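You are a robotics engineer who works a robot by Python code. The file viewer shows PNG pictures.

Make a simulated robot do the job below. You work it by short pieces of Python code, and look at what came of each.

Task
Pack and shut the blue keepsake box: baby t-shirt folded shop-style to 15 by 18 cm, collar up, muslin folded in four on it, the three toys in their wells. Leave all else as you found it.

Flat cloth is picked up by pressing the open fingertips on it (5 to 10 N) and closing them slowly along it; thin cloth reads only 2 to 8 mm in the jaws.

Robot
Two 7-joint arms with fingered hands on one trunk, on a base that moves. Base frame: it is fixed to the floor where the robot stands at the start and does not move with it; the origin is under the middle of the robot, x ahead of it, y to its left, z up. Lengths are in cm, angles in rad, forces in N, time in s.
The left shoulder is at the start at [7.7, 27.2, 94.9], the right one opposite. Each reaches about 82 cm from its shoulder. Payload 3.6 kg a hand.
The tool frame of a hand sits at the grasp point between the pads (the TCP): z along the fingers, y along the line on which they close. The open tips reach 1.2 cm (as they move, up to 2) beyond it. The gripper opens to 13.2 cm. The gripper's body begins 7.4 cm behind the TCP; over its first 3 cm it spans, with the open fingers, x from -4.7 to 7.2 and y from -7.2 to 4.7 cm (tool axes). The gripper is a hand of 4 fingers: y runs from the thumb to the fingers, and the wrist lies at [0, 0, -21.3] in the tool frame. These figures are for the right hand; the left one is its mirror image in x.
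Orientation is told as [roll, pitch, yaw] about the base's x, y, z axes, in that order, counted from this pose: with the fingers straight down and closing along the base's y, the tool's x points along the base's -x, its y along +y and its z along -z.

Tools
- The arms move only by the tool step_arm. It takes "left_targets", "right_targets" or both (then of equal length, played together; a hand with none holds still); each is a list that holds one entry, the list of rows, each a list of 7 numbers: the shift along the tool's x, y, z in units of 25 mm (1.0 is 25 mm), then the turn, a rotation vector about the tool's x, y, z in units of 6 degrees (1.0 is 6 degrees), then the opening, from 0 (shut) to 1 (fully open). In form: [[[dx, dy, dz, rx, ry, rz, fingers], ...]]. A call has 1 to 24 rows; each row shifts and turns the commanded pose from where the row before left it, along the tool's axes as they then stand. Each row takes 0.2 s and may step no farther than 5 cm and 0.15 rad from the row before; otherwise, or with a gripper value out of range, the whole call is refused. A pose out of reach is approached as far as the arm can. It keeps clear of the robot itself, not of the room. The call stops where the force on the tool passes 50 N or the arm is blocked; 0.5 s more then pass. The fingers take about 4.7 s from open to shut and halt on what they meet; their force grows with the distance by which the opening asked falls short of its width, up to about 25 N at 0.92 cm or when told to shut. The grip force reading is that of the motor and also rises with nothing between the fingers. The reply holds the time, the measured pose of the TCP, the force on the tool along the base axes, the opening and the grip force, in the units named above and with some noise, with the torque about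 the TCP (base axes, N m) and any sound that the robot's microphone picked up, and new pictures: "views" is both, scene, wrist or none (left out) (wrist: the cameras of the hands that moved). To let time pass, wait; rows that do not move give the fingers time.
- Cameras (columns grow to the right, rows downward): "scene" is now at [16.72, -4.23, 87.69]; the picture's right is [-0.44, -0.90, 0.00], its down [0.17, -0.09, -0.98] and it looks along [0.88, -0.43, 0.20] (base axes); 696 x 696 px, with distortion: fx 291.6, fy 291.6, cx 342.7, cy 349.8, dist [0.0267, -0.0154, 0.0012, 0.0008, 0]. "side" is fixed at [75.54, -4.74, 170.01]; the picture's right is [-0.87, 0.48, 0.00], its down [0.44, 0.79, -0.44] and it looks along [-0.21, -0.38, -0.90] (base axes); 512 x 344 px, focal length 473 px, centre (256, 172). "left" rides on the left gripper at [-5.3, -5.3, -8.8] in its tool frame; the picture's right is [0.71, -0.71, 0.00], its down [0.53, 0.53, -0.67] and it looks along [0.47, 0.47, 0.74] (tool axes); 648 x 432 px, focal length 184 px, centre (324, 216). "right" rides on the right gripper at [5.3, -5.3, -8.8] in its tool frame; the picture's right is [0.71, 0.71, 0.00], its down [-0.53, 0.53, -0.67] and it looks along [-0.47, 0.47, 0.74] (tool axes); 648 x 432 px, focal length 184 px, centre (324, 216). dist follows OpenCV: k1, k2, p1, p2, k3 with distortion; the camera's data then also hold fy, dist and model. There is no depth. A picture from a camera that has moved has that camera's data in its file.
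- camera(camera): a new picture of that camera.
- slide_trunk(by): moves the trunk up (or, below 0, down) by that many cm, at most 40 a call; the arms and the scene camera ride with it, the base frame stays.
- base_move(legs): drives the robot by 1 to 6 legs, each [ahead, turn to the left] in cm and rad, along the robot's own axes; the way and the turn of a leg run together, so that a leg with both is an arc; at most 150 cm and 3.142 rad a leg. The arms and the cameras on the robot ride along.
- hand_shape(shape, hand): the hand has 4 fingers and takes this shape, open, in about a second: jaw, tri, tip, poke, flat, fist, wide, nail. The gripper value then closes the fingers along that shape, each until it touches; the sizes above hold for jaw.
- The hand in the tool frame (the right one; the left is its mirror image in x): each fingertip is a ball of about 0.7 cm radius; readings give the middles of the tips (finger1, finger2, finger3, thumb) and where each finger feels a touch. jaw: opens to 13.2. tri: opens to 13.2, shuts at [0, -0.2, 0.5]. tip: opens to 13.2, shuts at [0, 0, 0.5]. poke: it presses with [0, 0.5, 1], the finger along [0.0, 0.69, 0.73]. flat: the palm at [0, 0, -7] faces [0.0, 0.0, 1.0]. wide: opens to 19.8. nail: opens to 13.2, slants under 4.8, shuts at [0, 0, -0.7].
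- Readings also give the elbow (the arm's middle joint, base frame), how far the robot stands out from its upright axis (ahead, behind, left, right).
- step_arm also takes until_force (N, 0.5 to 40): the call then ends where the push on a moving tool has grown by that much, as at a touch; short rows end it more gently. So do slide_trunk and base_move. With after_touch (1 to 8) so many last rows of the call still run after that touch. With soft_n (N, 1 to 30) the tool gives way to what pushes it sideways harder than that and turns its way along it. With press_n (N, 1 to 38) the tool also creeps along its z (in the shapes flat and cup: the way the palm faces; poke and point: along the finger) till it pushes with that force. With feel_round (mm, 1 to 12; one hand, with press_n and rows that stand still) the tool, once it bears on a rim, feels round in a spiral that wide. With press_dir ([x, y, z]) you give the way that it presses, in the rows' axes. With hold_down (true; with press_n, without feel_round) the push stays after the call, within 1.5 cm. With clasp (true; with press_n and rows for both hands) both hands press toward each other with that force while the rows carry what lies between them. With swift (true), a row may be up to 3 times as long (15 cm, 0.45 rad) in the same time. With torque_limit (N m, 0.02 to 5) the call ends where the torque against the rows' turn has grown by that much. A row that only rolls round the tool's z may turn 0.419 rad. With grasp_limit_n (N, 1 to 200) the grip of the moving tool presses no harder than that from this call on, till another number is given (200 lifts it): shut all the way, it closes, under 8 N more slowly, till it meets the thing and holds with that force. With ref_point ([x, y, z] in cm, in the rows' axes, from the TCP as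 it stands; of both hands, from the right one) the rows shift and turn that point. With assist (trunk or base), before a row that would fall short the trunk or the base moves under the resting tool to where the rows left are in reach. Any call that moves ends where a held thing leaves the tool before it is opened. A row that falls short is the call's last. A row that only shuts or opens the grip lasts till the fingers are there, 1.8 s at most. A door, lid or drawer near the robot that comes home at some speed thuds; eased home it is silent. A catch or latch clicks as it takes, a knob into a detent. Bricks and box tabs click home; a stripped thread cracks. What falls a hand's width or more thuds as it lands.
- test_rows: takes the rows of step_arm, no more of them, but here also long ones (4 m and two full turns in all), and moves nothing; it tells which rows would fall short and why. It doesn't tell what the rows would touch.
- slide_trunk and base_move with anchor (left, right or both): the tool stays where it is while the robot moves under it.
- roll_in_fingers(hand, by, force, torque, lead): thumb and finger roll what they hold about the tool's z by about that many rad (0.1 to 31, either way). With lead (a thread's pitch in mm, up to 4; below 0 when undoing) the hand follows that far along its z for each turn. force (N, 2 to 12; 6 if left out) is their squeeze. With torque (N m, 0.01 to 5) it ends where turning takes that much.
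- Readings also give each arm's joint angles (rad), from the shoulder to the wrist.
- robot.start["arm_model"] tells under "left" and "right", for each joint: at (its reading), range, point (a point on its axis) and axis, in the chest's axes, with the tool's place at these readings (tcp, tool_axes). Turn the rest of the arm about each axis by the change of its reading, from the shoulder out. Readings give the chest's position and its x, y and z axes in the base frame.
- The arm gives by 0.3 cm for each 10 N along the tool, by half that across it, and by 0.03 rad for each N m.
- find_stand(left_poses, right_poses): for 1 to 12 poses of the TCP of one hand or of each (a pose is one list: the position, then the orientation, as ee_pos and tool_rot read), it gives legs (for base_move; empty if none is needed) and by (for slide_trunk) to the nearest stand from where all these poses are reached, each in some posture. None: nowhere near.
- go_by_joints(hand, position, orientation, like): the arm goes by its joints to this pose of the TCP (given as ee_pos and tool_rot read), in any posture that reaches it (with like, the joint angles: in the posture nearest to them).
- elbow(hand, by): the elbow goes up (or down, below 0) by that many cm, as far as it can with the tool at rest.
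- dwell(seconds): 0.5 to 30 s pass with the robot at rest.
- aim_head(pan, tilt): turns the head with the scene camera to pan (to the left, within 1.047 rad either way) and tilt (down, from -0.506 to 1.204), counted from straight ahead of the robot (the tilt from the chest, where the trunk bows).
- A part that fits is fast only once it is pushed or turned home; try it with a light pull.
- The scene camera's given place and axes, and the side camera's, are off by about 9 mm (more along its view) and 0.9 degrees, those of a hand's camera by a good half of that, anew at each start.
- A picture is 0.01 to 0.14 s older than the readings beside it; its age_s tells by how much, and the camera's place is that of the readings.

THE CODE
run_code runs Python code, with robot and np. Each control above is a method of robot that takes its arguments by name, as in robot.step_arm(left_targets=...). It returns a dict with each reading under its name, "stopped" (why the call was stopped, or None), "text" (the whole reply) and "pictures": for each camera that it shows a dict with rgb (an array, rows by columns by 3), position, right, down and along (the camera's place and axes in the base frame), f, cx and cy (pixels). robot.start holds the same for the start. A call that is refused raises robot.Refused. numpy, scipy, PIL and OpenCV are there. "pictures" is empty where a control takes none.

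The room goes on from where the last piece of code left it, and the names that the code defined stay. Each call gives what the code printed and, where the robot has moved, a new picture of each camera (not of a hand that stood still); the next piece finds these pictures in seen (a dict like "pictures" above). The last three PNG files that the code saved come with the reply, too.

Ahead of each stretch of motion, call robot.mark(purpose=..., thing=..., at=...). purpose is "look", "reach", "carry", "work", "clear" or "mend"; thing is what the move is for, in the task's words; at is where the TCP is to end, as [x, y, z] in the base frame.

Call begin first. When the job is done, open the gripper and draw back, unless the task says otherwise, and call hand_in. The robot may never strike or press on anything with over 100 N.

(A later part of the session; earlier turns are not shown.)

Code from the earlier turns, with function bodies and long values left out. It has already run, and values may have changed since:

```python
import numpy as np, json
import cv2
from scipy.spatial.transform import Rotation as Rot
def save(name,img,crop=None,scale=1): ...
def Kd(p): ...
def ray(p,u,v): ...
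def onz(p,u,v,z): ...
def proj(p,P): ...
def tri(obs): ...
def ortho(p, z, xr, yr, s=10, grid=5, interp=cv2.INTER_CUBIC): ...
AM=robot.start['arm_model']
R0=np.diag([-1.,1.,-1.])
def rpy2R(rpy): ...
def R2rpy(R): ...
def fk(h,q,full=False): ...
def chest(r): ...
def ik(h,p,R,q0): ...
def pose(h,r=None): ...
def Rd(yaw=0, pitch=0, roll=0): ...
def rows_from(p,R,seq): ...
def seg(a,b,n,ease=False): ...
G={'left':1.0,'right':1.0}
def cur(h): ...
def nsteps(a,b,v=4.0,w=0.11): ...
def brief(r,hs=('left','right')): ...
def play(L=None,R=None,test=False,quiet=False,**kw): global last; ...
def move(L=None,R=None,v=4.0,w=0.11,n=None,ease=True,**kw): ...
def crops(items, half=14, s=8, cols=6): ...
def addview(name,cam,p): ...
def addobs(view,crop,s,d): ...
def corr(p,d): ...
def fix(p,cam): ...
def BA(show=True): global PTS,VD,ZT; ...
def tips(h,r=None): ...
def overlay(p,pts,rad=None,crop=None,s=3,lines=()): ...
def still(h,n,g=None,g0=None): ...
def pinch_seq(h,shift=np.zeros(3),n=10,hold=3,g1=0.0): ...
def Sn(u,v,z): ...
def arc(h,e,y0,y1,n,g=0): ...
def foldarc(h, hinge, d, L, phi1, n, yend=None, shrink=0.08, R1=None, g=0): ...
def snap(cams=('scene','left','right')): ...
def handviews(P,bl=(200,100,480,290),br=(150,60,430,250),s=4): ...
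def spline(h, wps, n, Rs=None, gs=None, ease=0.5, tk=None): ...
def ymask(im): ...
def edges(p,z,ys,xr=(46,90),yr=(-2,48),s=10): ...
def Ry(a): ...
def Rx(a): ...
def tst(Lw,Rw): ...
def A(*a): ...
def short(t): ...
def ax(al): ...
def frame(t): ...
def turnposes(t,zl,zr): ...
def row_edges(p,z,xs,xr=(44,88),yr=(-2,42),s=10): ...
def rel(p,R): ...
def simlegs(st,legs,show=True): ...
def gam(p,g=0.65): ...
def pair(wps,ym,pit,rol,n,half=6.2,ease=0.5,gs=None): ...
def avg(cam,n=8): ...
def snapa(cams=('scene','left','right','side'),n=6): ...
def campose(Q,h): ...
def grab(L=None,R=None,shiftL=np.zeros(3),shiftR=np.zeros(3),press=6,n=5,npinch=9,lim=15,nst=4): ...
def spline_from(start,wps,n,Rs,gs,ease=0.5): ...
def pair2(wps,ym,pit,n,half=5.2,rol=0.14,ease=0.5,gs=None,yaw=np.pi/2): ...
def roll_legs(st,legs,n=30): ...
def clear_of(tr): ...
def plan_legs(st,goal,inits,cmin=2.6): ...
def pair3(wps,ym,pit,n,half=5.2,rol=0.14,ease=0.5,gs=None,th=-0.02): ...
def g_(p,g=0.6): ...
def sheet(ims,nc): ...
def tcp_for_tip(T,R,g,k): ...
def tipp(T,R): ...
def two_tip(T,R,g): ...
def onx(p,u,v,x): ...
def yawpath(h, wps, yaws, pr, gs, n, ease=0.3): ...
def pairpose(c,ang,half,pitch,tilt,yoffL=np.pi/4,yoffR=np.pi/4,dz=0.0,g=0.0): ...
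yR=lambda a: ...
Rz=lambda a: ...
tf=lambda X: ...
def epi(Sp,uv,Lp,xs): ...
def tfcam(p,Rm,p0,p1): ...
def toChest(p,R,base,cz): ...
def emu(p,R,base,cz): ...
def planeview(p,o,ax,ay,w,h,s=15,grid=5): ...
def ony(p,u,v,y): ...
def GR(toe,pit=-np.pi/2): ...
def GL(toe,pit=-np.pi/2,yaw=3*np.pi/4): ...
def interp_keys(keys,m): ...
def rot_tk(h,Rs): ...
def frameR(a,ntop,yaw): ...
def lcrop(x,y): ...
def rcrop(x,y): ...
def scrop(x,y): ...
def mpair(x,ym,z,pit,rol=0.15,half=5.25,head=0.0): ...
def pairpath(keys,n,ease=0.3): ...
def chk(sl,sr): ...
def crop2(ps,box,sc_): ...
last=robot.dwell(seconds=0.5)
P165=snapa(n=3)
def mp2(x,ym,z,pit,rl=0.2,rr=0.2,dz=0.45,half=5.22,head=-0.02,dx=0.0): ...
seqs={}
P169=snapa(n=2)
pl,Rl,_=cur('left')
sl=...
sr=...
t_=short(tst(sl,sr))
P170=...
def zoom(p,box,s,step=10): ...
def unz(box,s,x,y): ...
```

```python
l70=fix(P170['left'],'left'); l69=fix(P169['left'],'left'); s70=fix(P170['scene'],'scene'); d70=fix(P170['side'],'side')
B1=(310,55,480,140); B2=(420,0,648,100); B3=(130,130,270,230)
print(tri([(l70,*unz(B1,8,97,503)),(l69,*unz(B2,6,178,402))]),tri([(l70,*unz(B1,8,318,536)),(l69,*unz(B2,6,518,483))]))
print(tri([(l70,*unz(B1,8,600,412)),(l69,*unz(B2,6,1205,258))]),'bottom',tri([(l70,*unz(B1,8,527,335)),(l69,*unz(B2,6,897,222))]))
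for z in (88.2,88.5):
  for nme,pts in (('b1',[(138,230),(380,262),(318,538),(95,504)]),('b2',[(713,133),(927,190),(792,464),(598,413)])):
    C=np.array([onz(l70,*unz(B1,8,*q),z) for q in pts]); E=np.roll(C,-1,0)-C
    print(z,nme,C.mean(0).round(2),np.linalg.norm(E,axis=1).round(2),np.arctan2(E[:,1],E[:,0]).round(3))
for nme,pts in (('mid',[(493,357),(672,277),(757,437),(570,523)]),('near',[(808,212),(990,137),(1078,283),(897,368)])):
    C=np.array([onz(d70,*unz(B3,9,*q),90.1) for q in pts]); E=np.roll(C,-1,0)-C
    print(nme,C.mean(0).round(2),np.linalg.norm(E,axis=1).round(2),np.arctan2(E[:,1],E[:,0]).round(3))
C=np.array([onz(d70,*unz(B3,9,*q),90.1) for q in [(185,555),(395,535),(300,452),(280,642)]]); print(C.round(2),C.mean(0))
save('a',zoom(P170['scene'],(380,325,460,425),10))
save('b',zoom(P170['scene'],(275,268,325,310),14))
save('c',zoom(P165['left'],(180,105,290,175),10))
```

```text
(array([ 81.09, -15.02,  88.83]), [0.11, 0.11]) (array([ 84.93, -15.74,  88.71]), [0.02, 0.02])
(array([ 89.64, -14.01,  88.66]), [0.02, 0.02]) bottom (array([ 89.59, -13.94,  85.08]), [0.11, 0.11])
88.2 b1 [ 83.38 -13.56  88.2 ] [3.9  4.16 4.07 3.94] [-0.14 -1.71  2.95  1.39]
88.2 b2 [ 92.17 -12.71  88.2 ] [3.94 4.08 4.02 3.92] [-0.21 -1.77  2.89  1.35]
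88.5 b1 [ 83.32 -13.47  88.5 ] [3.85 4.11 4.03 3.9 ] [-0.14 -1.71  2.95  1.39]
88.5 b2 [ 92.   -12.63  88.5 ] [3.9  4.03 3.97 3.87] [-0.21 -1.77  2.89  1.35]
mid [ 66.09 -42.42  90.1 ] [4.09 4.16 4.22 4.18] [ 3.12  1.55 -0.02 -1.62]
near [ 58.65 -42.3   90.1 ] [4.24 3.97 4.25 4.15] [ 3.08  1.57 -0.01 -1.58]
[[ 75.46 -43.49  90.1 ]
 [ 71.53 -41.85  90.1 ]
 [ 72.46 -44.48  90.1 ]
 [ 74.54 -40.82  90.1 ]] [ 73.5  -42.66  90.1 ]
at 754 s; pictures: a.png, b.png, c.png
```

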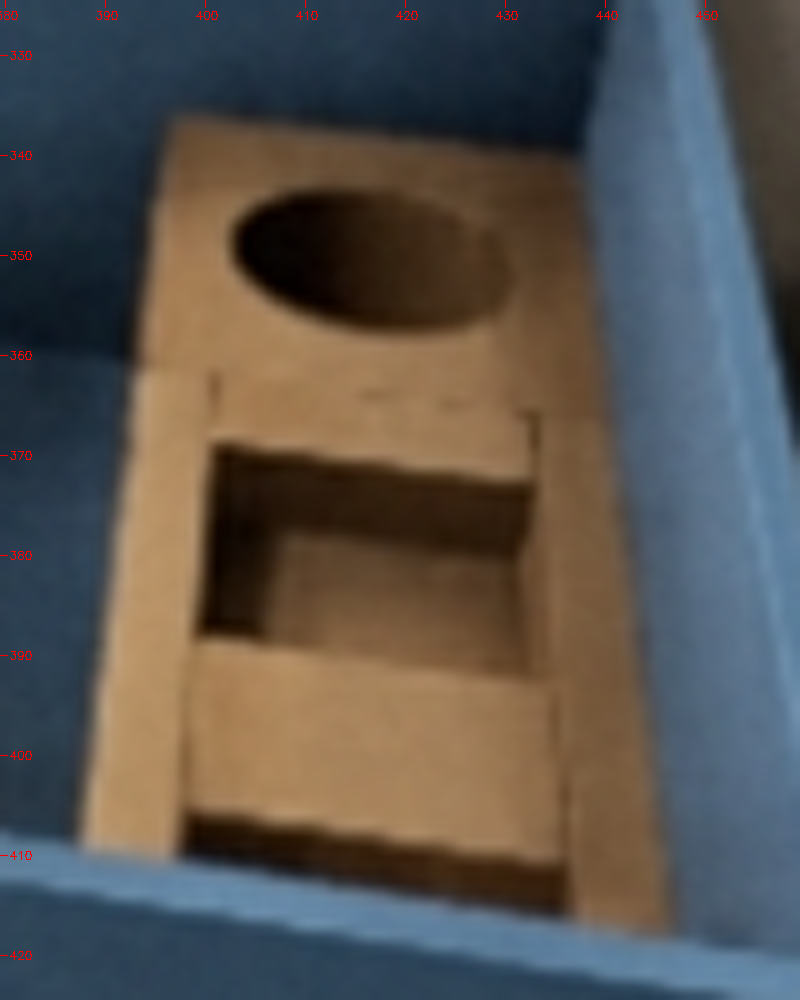

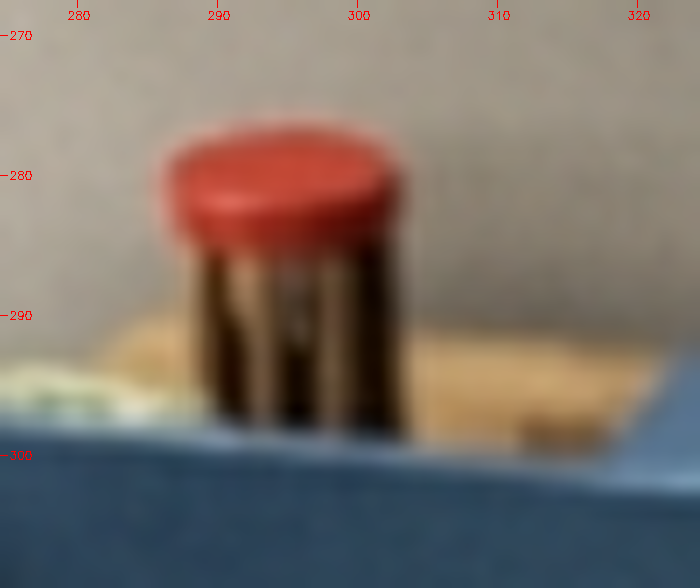

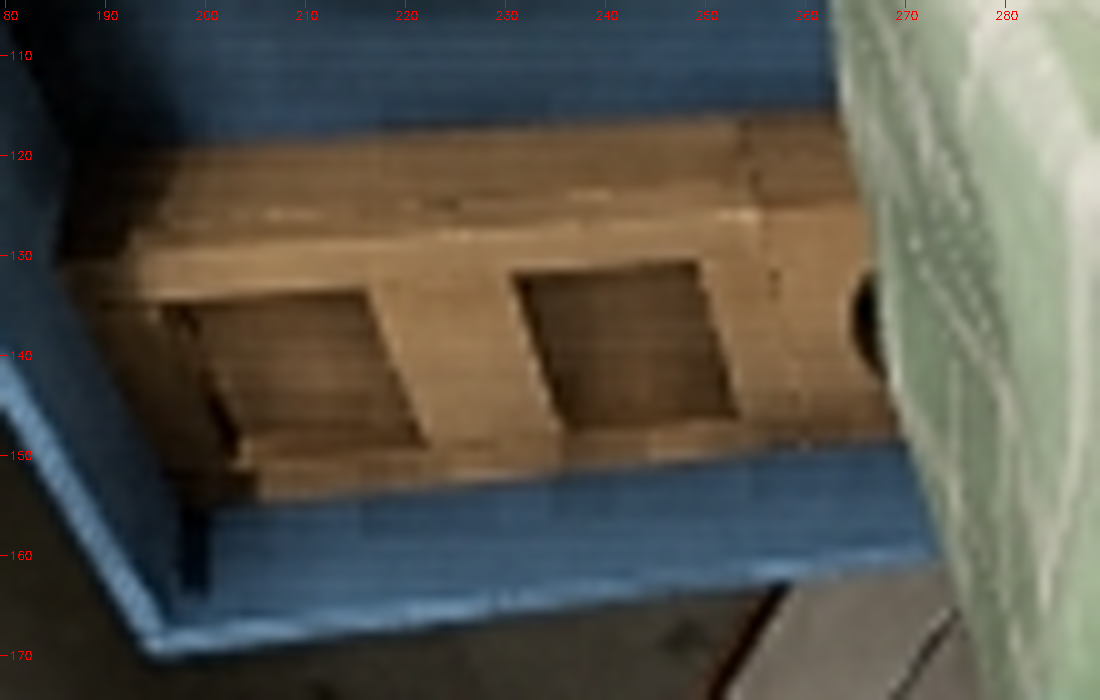

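```python
B4=(380,325,460,425); B5=(275,268,325,310); B6=(180,105,290,175)
l65=fix(P165['left'],'left')
cs={'mid far-left':[(s70,*unz(B4,10,211,443)),(d70,*unz(B3,9,570,523)),(l65,*unz(B6,10,700,259))],
    'mid far-right':[(s70,*unz(B4,10,535,484)),(d70,*unz(B3,9,493,357)),(l65,*unz(B6,10,741,417))],
    'mid near-left':[(s70,*unz(B4,10,195,635)),(d70,*unz(B3,9,757,437)),(l65,*unz(B6,10,510,274))],
    'mid near-right':[(s70,*unz(B4,10,553,684)),(d70,*unz(B3,9,672,277)),(l65,*unz(B6,10,560,432))],
    'near far-left':[(s70,*unz(B4,10,183,814)),(d70,*unz(B3,9,897,368)),(l65,*unz(B6,10,367,288))],
    'near far-right':[(s70,*unz(B4,10,565,866)),(d70,*unz(B3,9,808,212)),(l65,*unz(B6,10,427,447))],
    'near near-left':[(d70,*unz(B3,9,1078,283)),(l65,*unz(B6,10,160,304))]}
WC={}
for k_,o_ in cs.items():
    X_,e_=tri(o_); WC[k_]=X_; print(k_,X_.round(2),e_)
xf=WC['mid far-left'][0]
print('depth', onx(s70,*unz(B4,10,370,462),xf).round(2), onx(s70,*unz(B4,10,370,539),xf).round(2))
print('insert far-right', onz(s70,*unz(B4,10,585,152),90.1).round(2),'far-left',onz(s70,*unz(B4,10,172,113),90.1).round(2),'right near',onz(s70,*unz(B4,10,672,920),90.1).round(2))
print('round', np.array([onz(s70,*unz(B4,10,*q),90.1) for q in [(229,243),(517,275),(360,186),(385,334)]]).round(2))
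print('insert corners side',np.array([onz(d70,*unz(B3,9,*q),90.1) for q in [(55,500),(1025,65),(1140,255),(185,760)]]).round(2))
X_,e_=tri([(s70,*unz(B5,14,283,166)),(l70,*unz(B1,8,1133,463))]); print('rattle top',X_.round(2),e_)
print(np.array([onz(l70,*unz(B1,8,*q),X_[2]) for q in [(1010,520),(1255,400),(1075,587),(1190,345),(1190,520),(1075,405)]]).round(2))
print('rattle foot',np.array([onz(l70,*unz(B1,8,*q),85.3) for q in [(845,400),(985,232),(870,452),(1065,265),(895,292)]]).round(2))
```

```text
mid far-left [ 67.97 -40.16  89.96] [0.17, 0.4, 0.56]
mid far-right [ 67.84 -44.37  89.97] [0.19, 0.31, 0.48]
mid near-left [ 63.73 -40.04  90.03] [0.16, 0.42, 0.56]
mid near-right [ 63.6  -44.23  90.03] [0.21, 0.43, 0.6]
near far-left [ 60.53 -40.03  90.02] [0.1, 0.38, 0.48]
near far-right [ 60.44 -44.17  90.07] [0.14, 0.42, 0.54]
near near-left [ 56.05 -40.26  89.31] [0.44, 0.44]
depth [ 67.97 -42.38  90.08] [ 67.97 -42.56  88.82]
insert far-right [ 77.21 -45.94  90.1 ] far-left [ 77.18 -39.5   90.1 ] right near [ 59.9  -45.36  90.1 ]
round [[ 73.27 -40.46  90.1 ]
 [ 73.2  -44.63  90.1 ]
 [ 75.4  -42.43  90.1 ]
 [ 71.18 -42.68  90.1 ]]
insert corners side [[ 77.3  -45.89  90.1 ]
 [ 55.03 -45.41  90.1 ]
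 [ 55.08 -40.19  90.1 ]
 [ 77.22 -39.41  90.1 ]]
rattle top [ 98.74 -14.84  90.61] [0.32, 0.32]
[[ 96.59 -15.37  90.61]
 [100.11 -13.68  90.61]
 [ 98.45 -16.61  90.61]
 [ 98.43 -12.82  90.61]
 [100.06 -15.56  90.61]
 [ 96.87 -13.61  90.61]]
rattle foot [[ 96.13 -15.14  85.3 ]
 [ 97.78 -12.48  85.3 ]
 [ 97.04 -16.11  85.3 ]
 [ 99.64 -13.05  85.3 ]
 [ 96.41 -13.36  85.3 ]]
at 754 s; pictures: none, as the robot has not moved
```

```python
m=AM['left']; print(np.round(m['point'],1)); print(np.round(m['range'],2))
q=np.array(last['left_joint angles']); pos,R_,pts,axs=fk('left',q,True); print(pts.round(1),pos.round(1))
for q4 in (0.0,0.2,0.4,0.6):
    qq=q.copy(); qq[3]=q4; pos,R_,pts,axs=fk('left',qq,True); w_=pos-21.3*R_[:,2]; print(q4,np.linalg.norm(w_-pts[1]).round(1),pts[1].round(1))
print([l for l in last['text'].split('\n') if l.startswith(('trunk','stands','chest','head'))])
def rpy_of(R_):
    return Rot.from_matrix(R_@R0.T).as_euler('xyz')
print(rpy_of(pose('left')[1]),last['left_tool_rot'])
for nme,p_,R_ in [('rattle vert',[98.3,-14.6,90.3],Rd(3*np.pi/4,0,0)),('rattle .2',[98.3,-14.6,90.3],Rd(3*np.pi/4,-0.2,0)),('rattle .3',[98.3,-14.6,90.3],Rd(3*np.pi/4,-0.3,0)),('b2',[92,-12.6,88],Rd(np.pi/2-0.21,0,0)),('b1',[83.3,-13.5,88],Rd(np.pi/2-0.16,0.3,0)),('knob',[92,-35,88],Rd(3*np.pi/4,0,0))]:
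    r_=robot.find_stand(left_poses=[list(map(float,np.r_[p_,rpy_of(R_)]))]); print(nme,r_['text'][:200])
```

```text
[[ 1.9 21.5  0.1]
 [ 3.  27.2  3.7]
 [ 7.9 27.  11.7]
 [19.3 23.7 30.2]
 [21.9 15.3 34.2]
 [24.4 -3.9 37.4]
 [25.4 -3.9 32. ]]
[[-1.15  2.97]
 [-0.4   2.57]
 [-2.57  2.57]
 [ 0.03  2.51]
 [-2.86  2.86]
 [-2.01  2.01]
 [-3.    3.  ]]
[[ 1.9 21.5  0.1]
 [ 3.8 27.8  1.5]
 [12.3 31.7  0.2]
 [33.2 38.3 -1.8]
 [42.4 35.8 -0.6]
 [58.6 25.7  3.9]
 [59.4 25.1 -1.5]] [ 61.7  23.4 -17. ]
0.0 60.0 [ 3.8 27.8  1.5]
0.2 60.3 [ 3.8 27.8  1.5]
0.4 60.0 [ 3.8 27.8  1.5]
0.6 59.0 [ 3.8 27.8  1.5]
['trunk travel left (down, up): [-51.4, 16.2]', 'stands out: [67.0, 26.0, 46.0, 58.0]', 'chest position: [17.37, -39.75, 123.68]', 'chest axes: [[0.9992, 0.0384, -0.009], [-0.0384, 0.9993, 0.0001], [0.009, 0.0002, 1.0]]', 'head pan, tilt: [0.152, 0.55]']
[-0.03  0.18  2.34] [-0.028, 0.175, 2.339]
rattle vert legs: [[0.0, 1.107], [16.77, 0.0], [0.0, -2.677]]
by: -10.0
rattle .2 legs: [[0.0, -0.895], [48.02, 0.0], [0.0, 0.372]]
by: -10.0
rattle .3 legs: [[0.0, -0.895], [48.02, 0.0], [0.0, 0.634]]
by: -10.0
b2 legs: [[0.0, 0.785], [10.61, 0.0], [0.0, -2.356]]
by: 0.0
b1 legs: [[0.0, -1.571], [-7.5, 0.0], [0.0, 0.524]]
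by: -10.0
knob legs: [[0.0, -0.895], [48.02, 0.0], [0.0, 0.895]]
by: 0.0
at 754 s; pictures: scene, side
```

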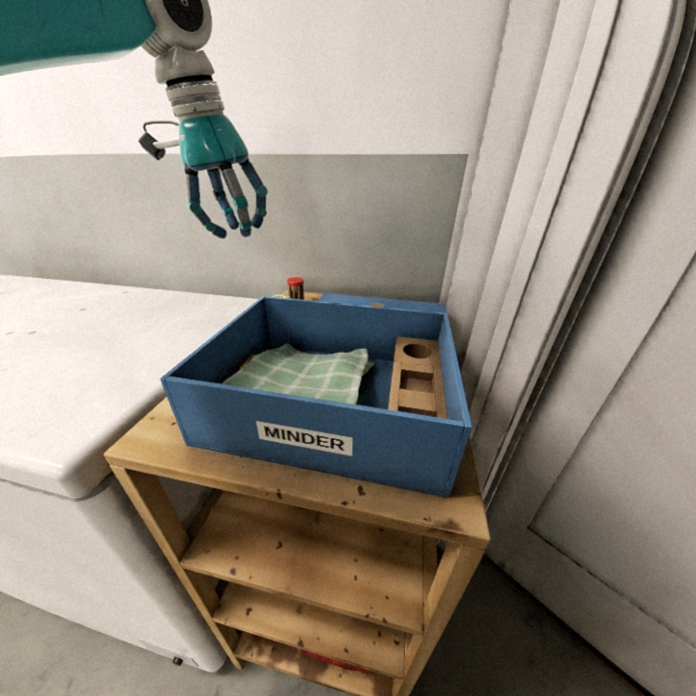

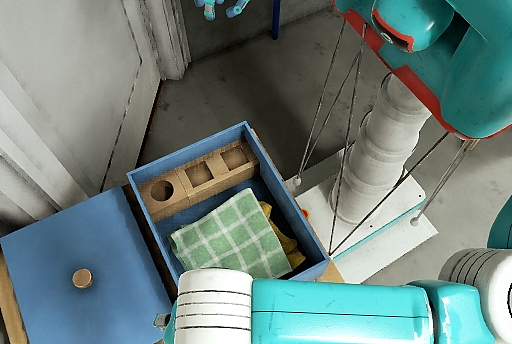

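```python
p_,R_=pose('left')
def toolplane(pic,axis,rr=(-9,9),zr=(3,-14),s=40):
    a=np.arange(rr[0],rr[1],1/s); z=np.arange(zr[1],zr[0],1/s)
    A,Z=np.meshgrid(a,z)
    T=np.zeros(A.shape+(3,)); T[...,axis]=A; T[...,2]=Z
    W=T.reshape(-1,3)@R_.T+p_
    uv=proj(pic,W).reshape(A.shape+(2,)).astype(np.float32)
    im=cv2.remap(np.ascontiguousarray(pic['rgb']),uv[...,0],uv[...,1],cv2.INTER_CUBIC)
    for g in range(rr[0],rr[1]):
        j=int((g-rr[0])*s); cv2.line(im,(j,0),(j,im.shape[0]),(255,0,0) if g else (255,255,0),1); cv2.putText(im,str(g),(j+2,12),0,0.4,(255,0,0),1)
    for g in range(zr[1],zr[0]):
        i=int((g-zr[1])*s); cv2.line(im,(0,i),(im.shape[1],i),(255,0,0) if g else (255,255,0),1); cv2.putText(im,str(g),(2,i-2),0,0.4,(255,0,0),1)
    return im
save('a',np.hstack([toolplane(s70,0),toolplane(s70,1)]))
save('b',np.hstack([toolplane(l70,0),toolplane(l70,1)]))
print(last['left_fingertips'])
```

```text
[[-2.63, 0.03, 0.52], [0.06, 2.59, 0.49], [2.63, 0.0, 0.61], [0.0, -2.67, 0.48]]
at 754 s; pictures: a.png, b.png
```

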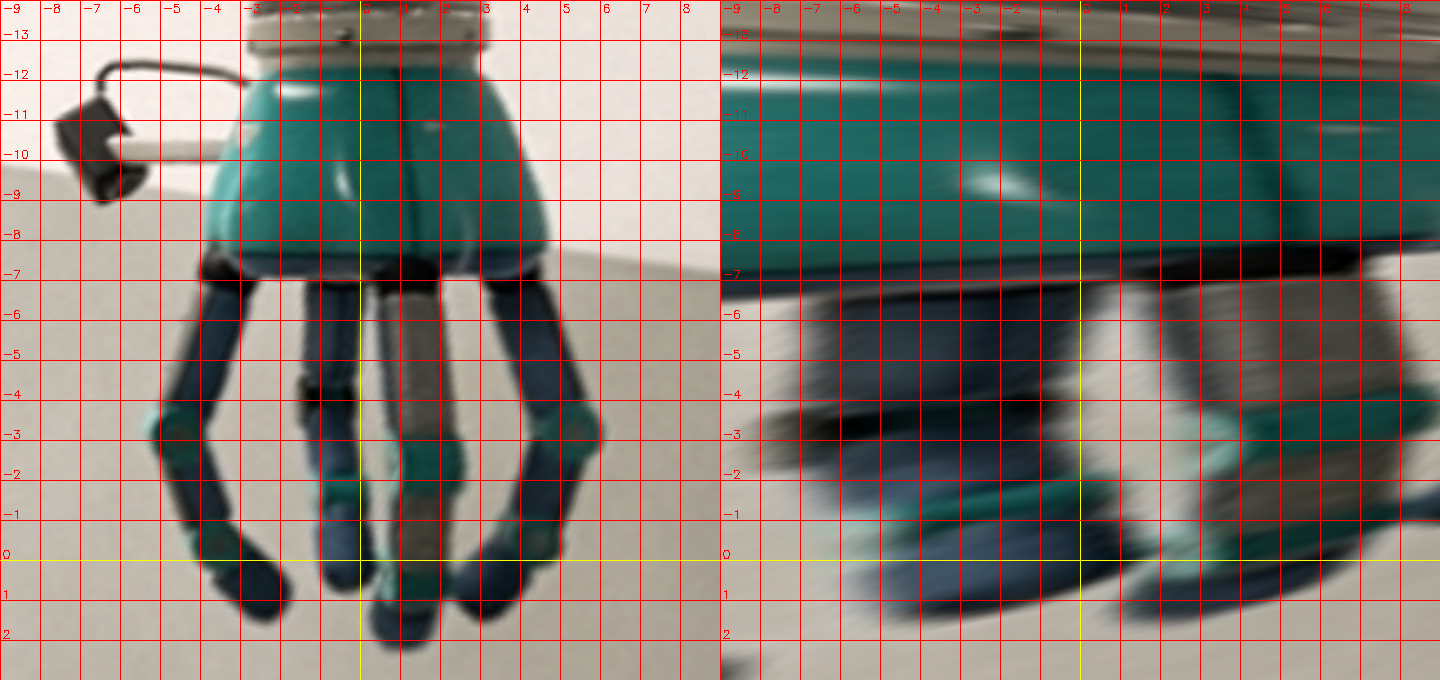

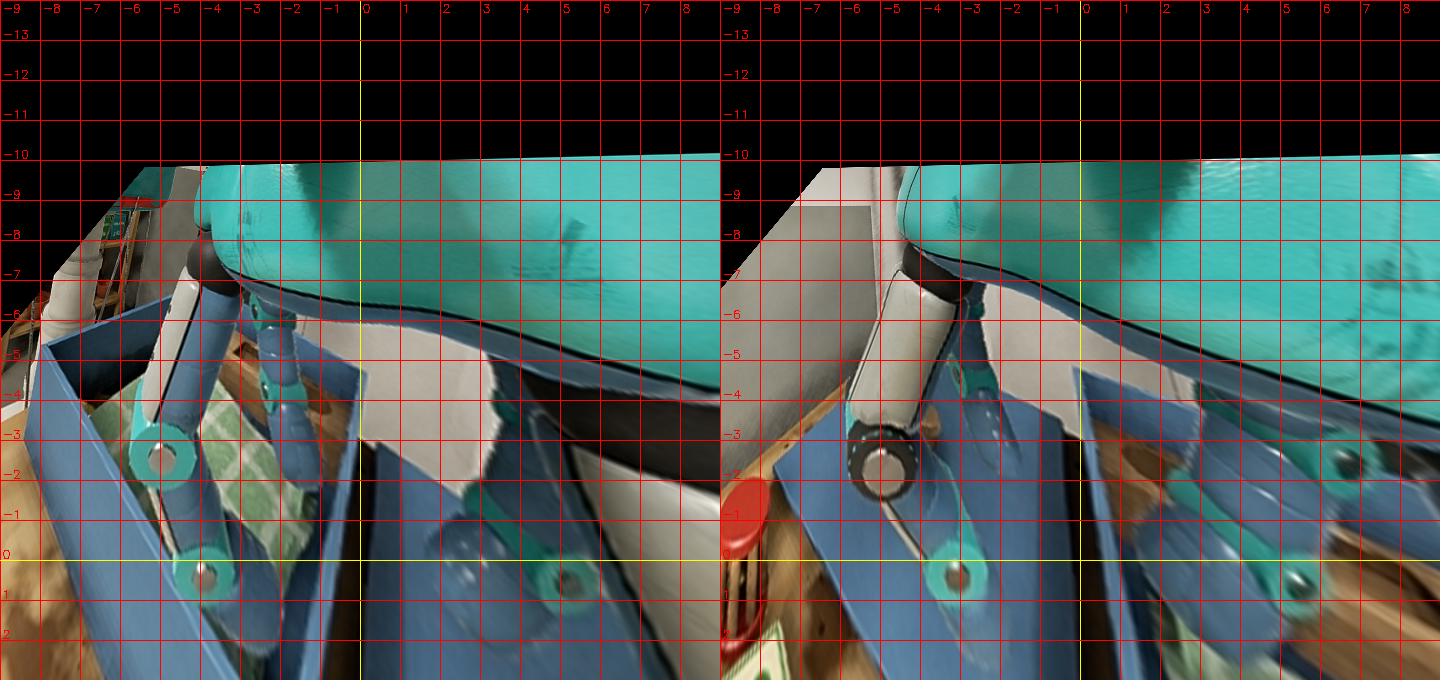

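```python
print(last['left_elbow'] if 'left_elbow' in last else [l for l in last['text'].split('\n') if 'elbow' in l], [l for l in last['text'].split('\n') if 'elbow' in l])
def ikchain(base,cz,poses,q0,h='left',show=True):
    q=np.array(q0,float)
    for nme,p_,R_ in poses:
        pc,Rc=toChest(p_,R_,base,cz); q,e_=ik(h,pc,Rc,q); _,_,pts,_=fk(h,q,True)
        el=Rz(base[2])@pts[3]+np.array([base[0],base[1],cz])
        if show: print('%-10s'%nme,q.round(2),'err %.2f'%e_,'elbow',el.round(0))
    return q
poses=[('now',*pose('left')),('rattle',[98.3,-14.6,90.5],Rd(3*np.pi/4,0,0)),('mid',[86,-28,104],Rd(3*np.pi/4,0,0)),('round',[73.3,-42.55,94],Rd(3*np.pi/4,0,0)),
('b1',[83.3,-13.5,88.4],Rd(np.pi/2-0.16,0,0)),('mid',[70,-28,101],Rd(np.pi/2,0.15,0)),('near',[59.5,-42.25,93.5],Rd(np.pi/2,0.3,0)),('mid',[75,-28,101],Rd(np.pi/2,0.15,0)),('b2',[92,-12.6,88.4],Rd(np.pi/2-0.21,0,0)),('middle',[66,-42.4,92.5],Rd(np.pi/2,0,0)),('knob',[92,-35,88],Rd(3*np.pi/4,0,0)),('lid',[66.3,-31.3,98],Rd(3*np.pi/4,0,0))]
for base,cz in (((15.5,-38,-1.1),114),((16,-36,-1.2),116)):
    print(base,cz); ikchain(base,cz,poses,last['left_joint angles'])
```

```text
[49.0, -0.2, 121.58] ['left_elbow: [49.0, -0.2, 121.58]', 'right_elbow: [44.0, -89.8, 122.71]']
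(15.5, -38, -1.1) 114
now        [ 1.35  2.55 -1.57  1.7   1.97 -1.49 -1.85] err 6.28 elbow [ 56.  -3. 127.]
rattle     [ 0.79  1.81 -1.79  0.75  2.55 -1.19 -2.38] err 0.00 elbow [ 71. -17. 120.]
mid        [ 0.81  2.25 -1.17  1.64  2.11 -1.34 -1.63] err 0.00 elbow [ 63. -11. 130.]
round      [ 0.85  1.95 -1.09  2.13  1.77 -1.21 -0.84] err 0.00 elbow [ 69. -16. 125.]
b1         [ 1.16  2.32 -2.05  1.69  2.06 -0.88 -2.9 ] err 0.00 elbow [ 61.  -7. 127.]
mid        [ 1.1   2.49 -1.4   2.22  2.11 -1.31 -2.14] err 0.00 elbow [ 57.  -6. 130.]
near       [ 1.11  1.95 -1.36  2.4   1.97 -1.13 -1.48] err 0.00 elbow [ 69. -16. 125.]
mid        [ 1.17  2.38 -1.46  2.03  2.07 -1.39 -2.21] err 0.00 elbow [ 60.  -7. 129.]
b2         [ 2.24  2.4  -2.49  1.22  1.58 -1.36 -2.98] err 1.16 elbow [ 64.  -7. 115.]
middle     [ 2.25  1.95 -2.55  2.36  1.56 -1.2  -1.35] err 0.00 elbow [ 69. -16. 124.]
knob       [ 1.73  1.72 -2.47  1.32  2.18 -0.97 -1.68] err 0.00 elbow [ 71. -22. 124.]
lid        [ 1.74  2.47 -1.82  2.49  1.71 -1.49 -0.93] err 0.00 elbow [ 59.  -3. 121.]
(16, -36, -1.2) 116
now        [ 0.42  2.55 -1.68  1.67  2.84 -0.92 -2.52] err 8.15 elbow [ 60. -14. 139.]
rattle     [ 0.43  1.89 -1.67  0.87  2.78 -1.06 -2.44] err 0.00 elbow [ 72. -18. 123.]
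mid        [ 0.22  2.47 -1.1   1.71  2.56 -1.   -1.9 ] err 0.00 elbow [ 62. -18. 139.]
round      [-0.4   2.55 -0.4   2.12  2.45 -0.53 -1.26] err 0.00 elbow [ 64. -29. 139.]
b1         [-1.13  2.43 -0.91  1.71  1.    0.74 -1.19] err 0.00 elbow [ 70. -30. 130.]
mid        [ 1.19  2.55 -1.57  2.26 -1.11  1.3   1.06] err 1.13 elbow [ 59.  -6. 131.]
near       [ 1.18  2.02 -1.57  2.44 -1.25  1.02  1.7 ] err 0.00 elbow [ 70. -17. 127.]
mid        [ 1.24  2.5  -1.62  2.09 -1.11  1.33  0.95] err 0.00 elbow [ 61.  -7. 130.]
b2         [ 1.75  2.29 -2.52  1.22 -1.09  1.05  0.02] err 0.00 elbow [ 66.  -9. 123.]
middle     [ 1.96  2.05 -2.34  2.42 -1.66  1.19  1.85] err 0.00 elbow [ 71. -16. 125.]
knob       [ 1.64  1.85 -2.41  1.38 -1.02  0.92  1.51] err 0.00 elbow [ 72. -21. 125.]
lid        [ 1.53  2.55 -1.79  2.49 -1.43  1.34  2.18] err 1.30 elbow [ 60.  -4. 126.]
at 754 s; pictures: none, as the robot has not moved
```

```python
poses=[('pre',[95,-15,101],Rd(3*np.pi/4,-0.25,0)),('rattle',[98.3,-14.6,90.5],Rd(3*np.pi/4,-0.12,0)),('mid',[86,-28,103],Rd(3*np.pi/4,-0.12,0)),('round',[73.3,-42.55,94],Rd(3*np.pi/4,-0.12,0)),
('b1',[83.3,-13.5,88.4],Rd(np.pi-0.16,0,0)),('mid',[72,-26,101],Rd(3*np.pi/4,0.15,0)),('near',[59.5,-42.25,93.5],Rd(np.pi/2,0.3,0)),('mid',[75,-28,101],Rd(3*np.pi/4,0.15,0)),('b2',[92,-12.6,88.4],Rd(np.pi-0.21,0,0)),('middle',[66,-42.4,92.5],Rd(np.pi/2,0,0)),('knob',[92,-35,88],Rd(3*np.pi/4,0,0)),('lid',[66.3,-31.3,98],Rd(3*np.pi/4,0,0))]
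for base,cz in (((15.7,-39,-0.85),114),((15.5,-39,-0.7),114)):
    print(base,cz); q=ikchain(base,123.7,[('now',*pose('left'))],last['left_joint angles']); ikchain(base,cz,poses,q)
r70=fix(P170['right'],'right')
save('a',zoom(P170['scene'],(150,430,520,696),3.5,20))
save('b',zoom(P170['right'],(230,20,600,200),3.5,20))
```

```text
(15.7, -39, -0.85) 114
now        [ 1.2   2.34 -1.65  1.98  1.88 -0.99 -1.72] err 0.00 elbow [ 52.   2. 137.]
pre        [ 1.3   1.91 -1.56  1.28  1.83 -1.21 -1.88] err 0.00 elbow [ 63.  -5. 124.]
rattle     [ 1.05  1.59 -1.56  0.82  2.06 -1.17 -2.13] err 0.00 elbow [ 68. -11. 118.]
mid        [ 1.32  1.85 -1.34  1.63  1.77 -1.46 -1.42] err 0.00 elbow [ 64.  -7. 125.]
round      [ 1.29  1.54 -1.37  2.02  1.56 -1.35 -0.73] err 0.00 elbow [ 69. -14. 121.]
b1         [ 1.06  1.99 -1.7   1.62  1.97 -0.99 -1.18] err 0.00 elbow [ 61.  -3. 125.]
mid        [ 1.3   2.06 -1.39  2.03  2.01 -1.47 -1.29] err 0.00 elbow [ 59.  -2. 126.]
near       [ 1.27  1.54 -1.37  2.19  1.93 -1.27 -1.45] err 0.00 elbow [ 69. -14. 121.]
mid        [ 1.29  1.95 -1.36  1.89  2.   -1.5  -1.3 ] err 0.00 elbow [ 62.  -4. 125.]
b2         [ 0.94  1.75 -1.54  1.1   2.1  -1.15 -1.49] err 0.00 elbow [ 66.  -7. 120.]
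middle     [ 1.28  1.53 -1.38  2.18  1.63 -1.32 -1.37] err 0.00 elbow [ 69. -14. 121.]
knob       [ 1.12  1.37 -1.38  1.08  1.79 -1.31 -1.59] err 0.00 elbow [ 70. -18. 116.]
lid        [ 1.21  1.99 -1.26  2.35  1.8  -1.32 -0.87] err 0.00 elbow [ 61.  -4. 126.]
(15.5, -39, -0.7) 114
now        [-0.04  1.12  0.57  1.86  1.2  -1.99 -1.65] err 0.00 elbow [ 55.   2. 112.]
pre        [ 0.67  1.2   0.08  1.09  0.86 -1.84 -2.02] err 0.00 elbow [ 65.  -8. 109.]
rattle     [ 0.93  1.06 -0.08  0.44  0.72 -1.57 -2.29] err 0.00 elbow [ 67. -15. 110.]
mid        [ 0.8   1.23 -0.24  1.44  1.21 -1.99 -1.49] err 0.00 elbow [ 66.  -9. 111.]
round      [ 0.78  0.92 -0.45  1.82  1.12 -1.99 -0.94] err 0.00 elbow [ 65. -16. 104.]
b1         [ 0.14  1.21  0.15  1.47  1.18 -1.8  -1.14] err 0.00 elbow [ 58.   0. 104.]
mid        [ 0.48  1.41 -0.12  1.86  1.71 -1.99 -1.13] err 0.00 elbow [ 62.  -2. 112.]
near       [ 0.72  0.91 -0.46  2.    1.6  -1.97 -1.37] err 0.00 elbow [ 65. -16. 102.]
mid        [ 0.66  1.37 -0.28  1.72  1.66 -1.99 -1.18] err 0.00 elbow [ 64.  -5. 112.]
b2         [ 0.63  1.3  -0.44  0.89  1.34 -1.59 -1.45] err 0.00 elbow [ 64.  -6. 110.]
middle     [ 0.83  1.04 -0.65  2.    1.38 -1.84 -1.47] err 0.00 elbow [ 66. -14. 107.]
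knob       [ 1.04  0.94 -0.73  0.75  1.22 -1.6  -1.73] err 0.00 elbow [ 67. -20. 109.]
lid        [ 0.76  1.57 -0.61  2.19  1.71 -1.62 -0.82] err 0.00 elbow [ 62.  -3. 118.]
at 754 s; pictures: a.png, b.png
```

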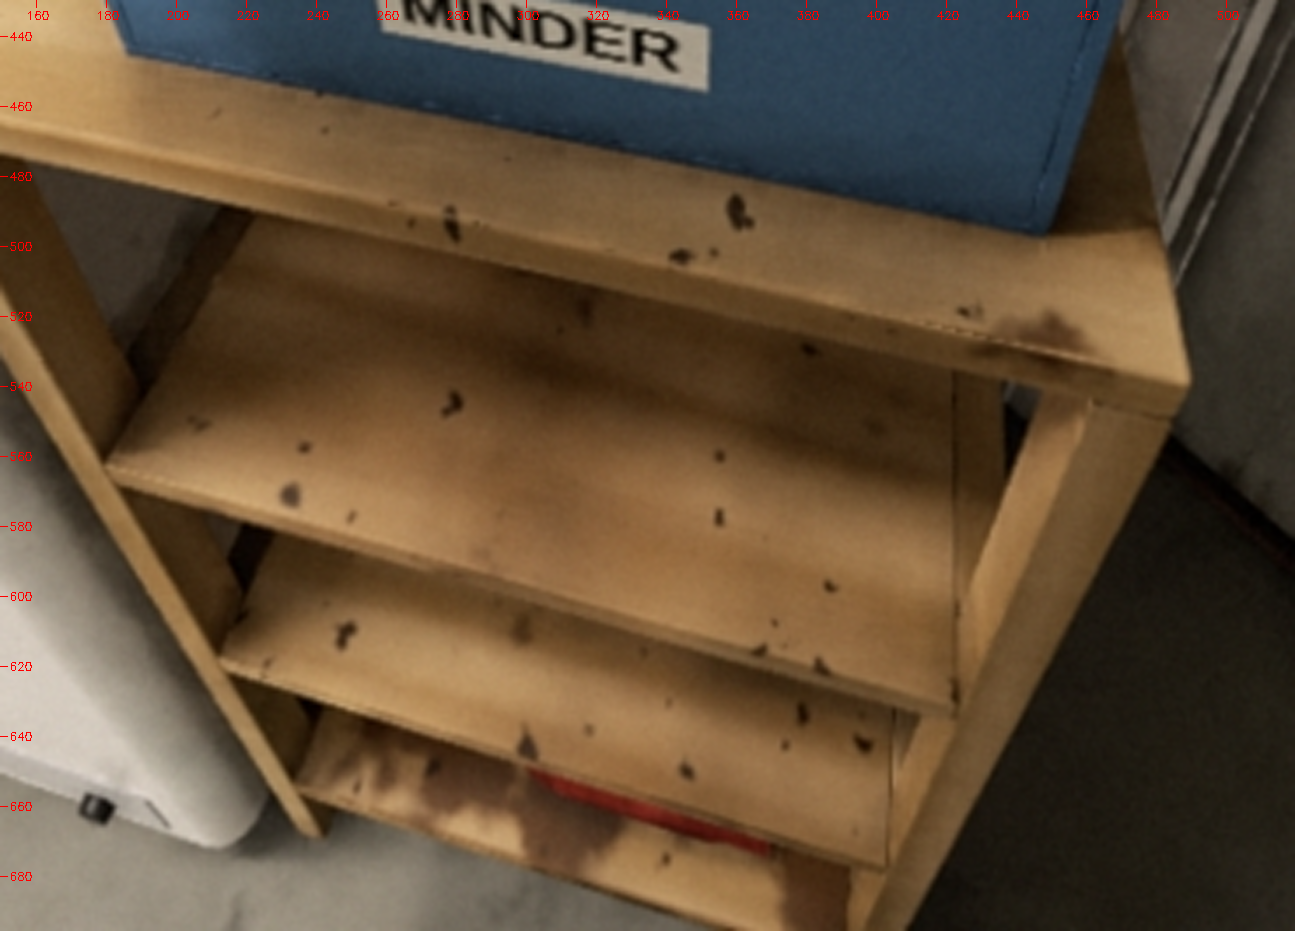

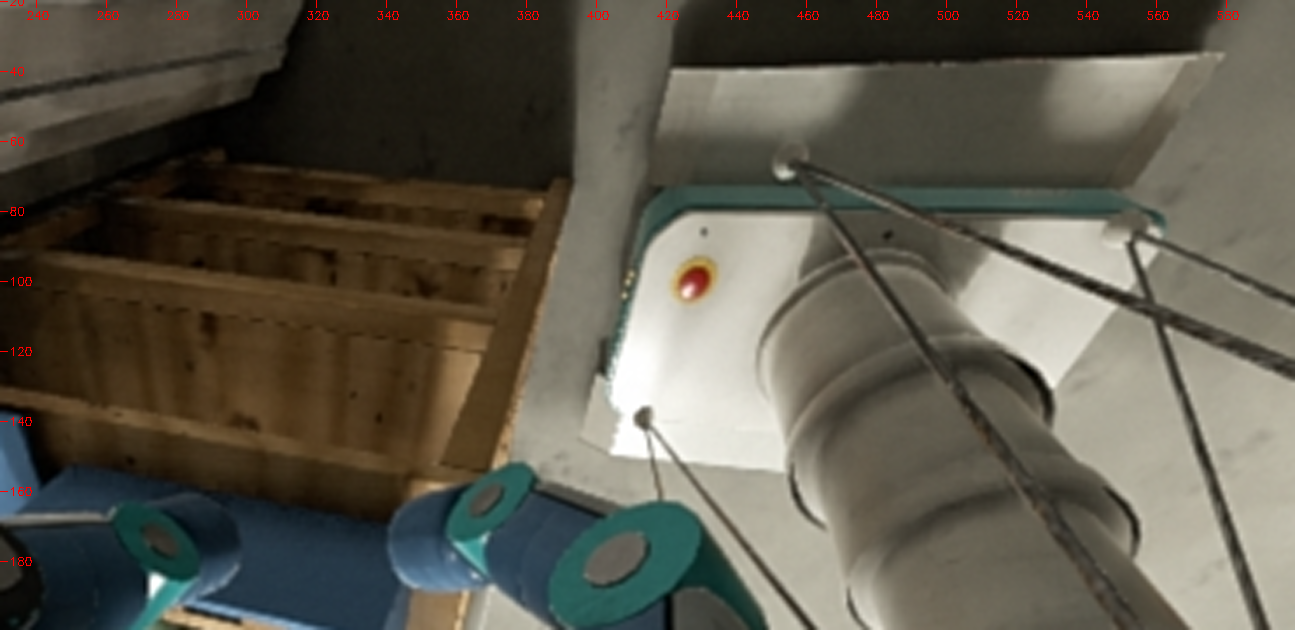

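```python
BA=(150,430,520,696); BB=(230,20,600,200)
bx,by,bt=last['robot x, y, heading']
def inbase(P): return Rz(-bt)@(np.array(P)-[bx,by,0])
for z in (5,8,12):
    print(z,'plate FR',inbase(onz(r70,*unz(BB,3.5,670,68),z)).round(1),'RR',inbase(onz(r70,*unz(BB,3.5,1224,52),z)).round(1),'FL',inbase(onz(r70,*unz(BB,3.5,582,438),z)).round(1),'RL side',inbase(onz(d70,438,232,z)).round(1))
print('left leg foot',onz(s70,*unz(BA,3.5,315,836),0).round(1),'right leg foot',onz(r70,*unz(BB,3.5,570,178),0).round(1))
for z in (6,9,12): print(z,'low board',onz(s70,*unz(BA,3.5,297,790),z).round(1),onz(s70,*unz(BA,3.5,740,928),z).round(1))
print('top front',onz(s70,*unz(BA,3.5,1190,383),84.7).round(1),onz(s70,*unz(BA,3.5,10,128),84.7).round(1))
```

```text
5 plate FR [ 24.6 -22.    5. ] RR [-26.7 -22.2   5. ] FL [23.8 23.3  5. ] RL side [-26.9  21.3   5. ]
8 plate FR [ 24.7 -22.2   8. ] RR [-25.2 -22.4   8. ] FL [24.  21.9  8. ] RL side [-25.3  21.5   8. ]
12 plate FR [ 25.  -22.5  12. ] RR [-23.2 -22.6  12. ] FL [24.2 20.  12. ] RL side [-23.2  21.8  12. ]
left leg foot [51.9 -8.4  0. ] right leg foot [ 51.4 -49.2   0. ]
6 low board [52.9 -7.6  6. ] [ 52.3 -40.5   6. ]
9 low board [52.4 -8.4  9. ] [ 51.8 -40.4   9. ]
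12 low board [51.9 -9.3 12. ] [ 51.3 -40.3  12. ]
top front [ 50.8 -49.   84.7] [ 51.6 -14.1  84.7]
at 754 s; pictures: none, as the robot has not moved
```

```python
robot.mark(purpose='reach',thing='toy rattle',at=[78,-14,106])
last=robot.base_move(legs=[[-3.0,-0.5]],anchor='left'); brief(last)
```

```text
t 759.5 stopped None base [15.21, -36.78, -0.456] chest [15.33, -36.79, 123.67]
  left [77.69, -13.44, 105.97] [-0.031, 0.175, 2.349] F [0.2, -1.1, -0.5] w 3.88 gf 0.1 q [0.721, 1.449, -0.56, 1.698, 1.517, -1.515, -1.508]
  right [35.03, -73.23, 110.01] [-0.154, -0.275, 0.328] F [0.1, 0.2, -1.3] w 3.96 gf 0.0 q [0.998, 1.211, -0.627, 2.505, 1.466, -1.702, -0.904]
  > stops so far: 1
at 760 s; pictures: scene, right, left, side
```

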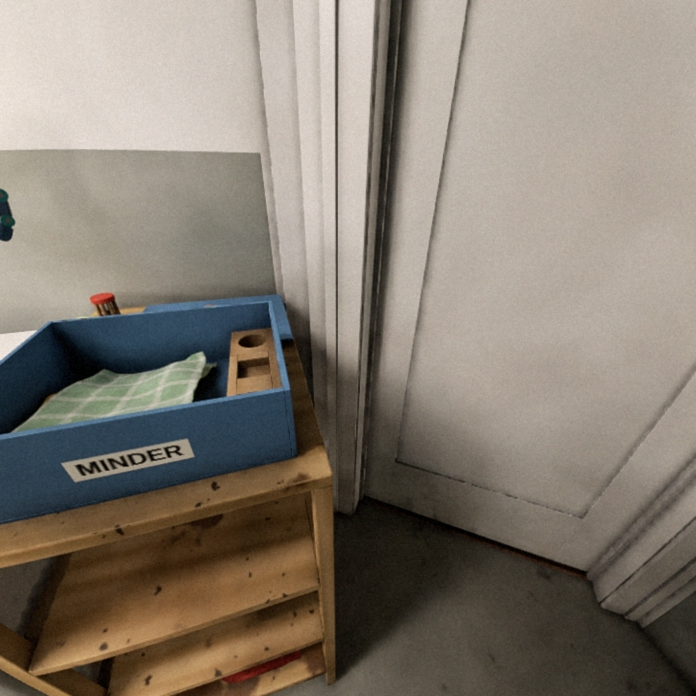

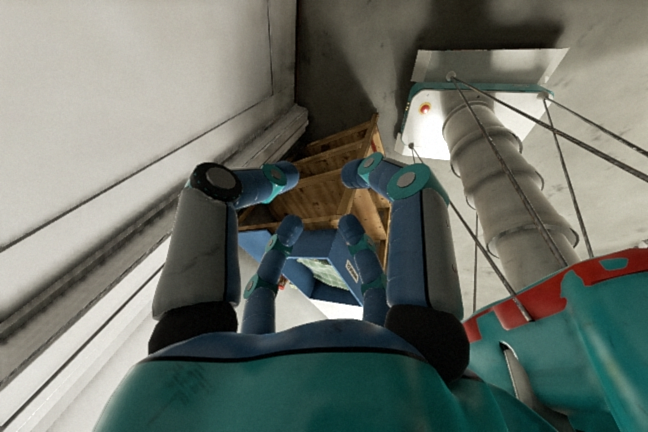

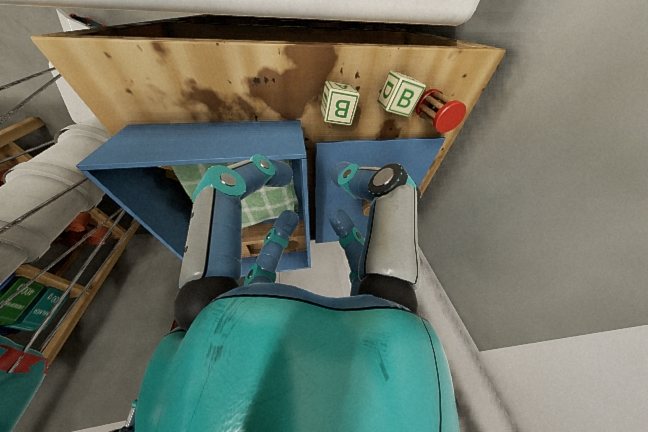

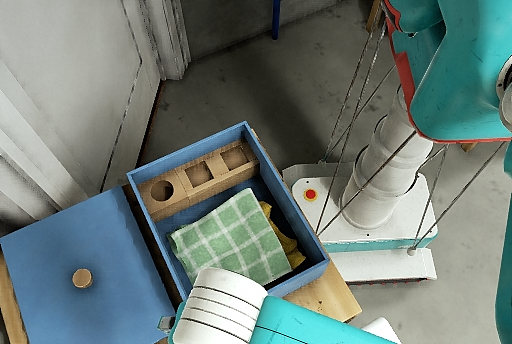

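```python
P171=snapa(('left','scene'),n=3)
last=robot.base_move(legs=[[-0.3,-0.41]],anchor='left'); brief(last)
robot.mark(purpose='look',thing='keepsake box',at=[float(x) for x in pose('left')[0]])
last=robot.aim_head(pan=1.0,tilt=0.45); brief(last,('left',))
```

```text
t 763.9 stopped None base [16.33, -35.48, -0.846] chest [16.36, -35.48, 123.64]
  left [77.15, -12.27, 105.94] [-0.033, 0.176, 2.37] F [-0.1, 0.0, -0.5] w 3.88 gf 0.0 q [0.353, 2.436, -1.105, 2.063, 2.283, -0.63, -1.843]
  right [19.37, -77.89, 110.06] [-0.152, -0.274, -0.068] F [0.9, 0.3, -1.3] w 3.96 gf 0.0 q [0.913, 1.253, -0.538, 2.499, 1.48, -1.705, -0.969]
  > stops so far: 1
t 765.5 stopped None base [16.33, -35.48, -0.846] chest [16.35, -35.46, 123.67]
  left [77.15, -12.25, 105.93] [-0.033, 0.176, 2.37] F [-0.4, -0.3, -0.3] w 3.88 gf 0.0 q [0.353, 2.436, -1.105, 2.063, 2.283, -0.628, -1.843]
  > stops so far: 1
at 765 s; pictures: scene, right, left, side
```

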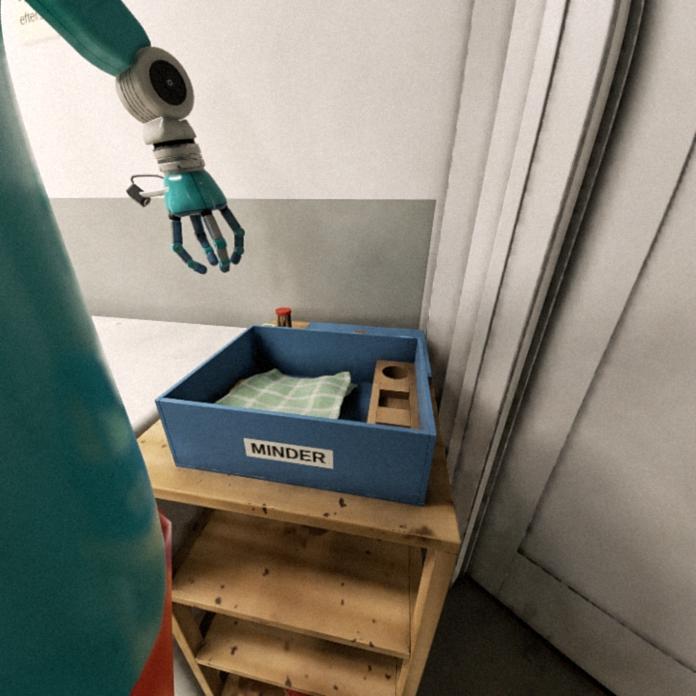

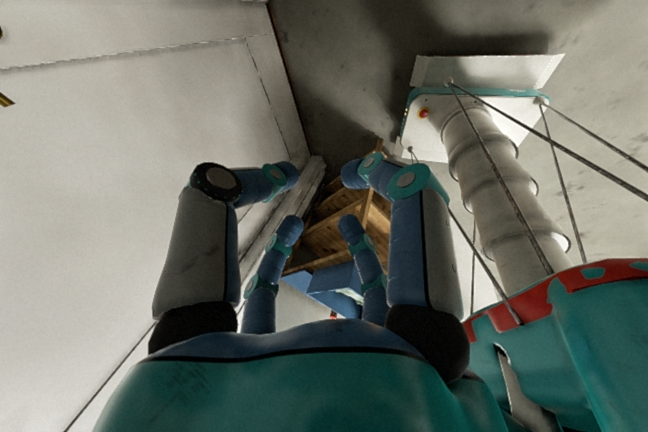

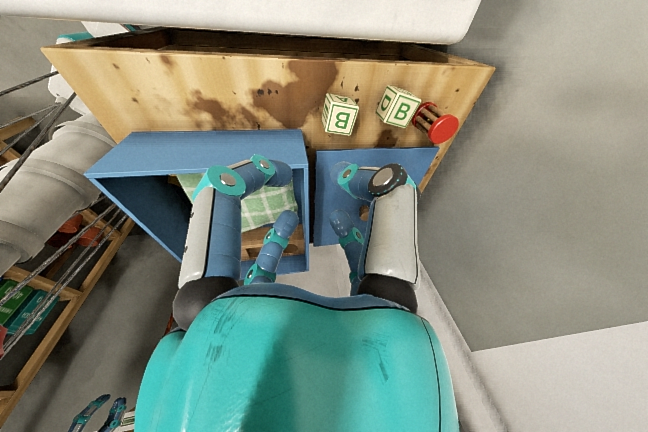

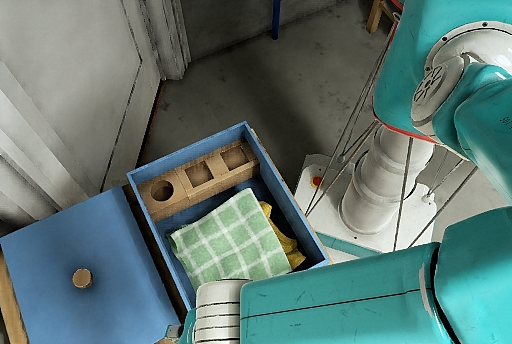

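```python
Rrat=Rd(3*np.pi/4,-0.05,0)
sl=seg(cur('left'),(np.array([97.6,-14.6,106.0]),Rrat,0.45),10,ease=True)
t_=short(tst(sl,None)); print(t_)
if 'every row' in t_:
    robot.mark(purpose='reach',thing='toy rattle',at=[98.3,-14.6,90.7])
    play(sl,None)
    P172=snapa(('left','scene','side'),n=3)
    last=robot.slide_trunk(by=-10); brief(last)
    P173=snapa(('left','scene','side'),n=4)
    print(last['left_elbow'])
```

```text
every row is in reach
t 767.8 stopped None base [16.33, -35.48, -0.846] chest [16.41, -35.52, 123.67]
  left [97.55, -14.65, 105.98] [-0.033, 0.037, 2.358] F [-0.2, -0.2, -0.4] w 5.84 gf 0.0 q [0.75, 1.524, -0.651, 0.846, 1.55, -1.587, -1.998]
  > left joints allow a turn about the tool's z of: [0.873, -4.887]
  > stops so far: 1
t 769.6 stopped None base [16.33, -35.48, -0.846] chest [16.67, -35.86, 113.64]
  left [97.58, -14.53, 96.17] [-0.037, 0.039, 2.358] F [0.0, -0.1, -0.2] w 5.84 gf 0.0 q [0.613, 1.436, -0.232, 0.864, 1.29, -1.714, -2.012]
  right [19.34, -77.84, 100.09] [-0.15, -0.276, -0.07] F [0.8, 0.1, -1.1] w 3.96 gf 0.0 q [0.789, 1.038, -0.304, 2.51, 1.428, -1.967, -0.984]
  > stops so far: 1
[68.71, -7.51, 112.8]
at 770 s; pictures: scene, right, left, side
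```

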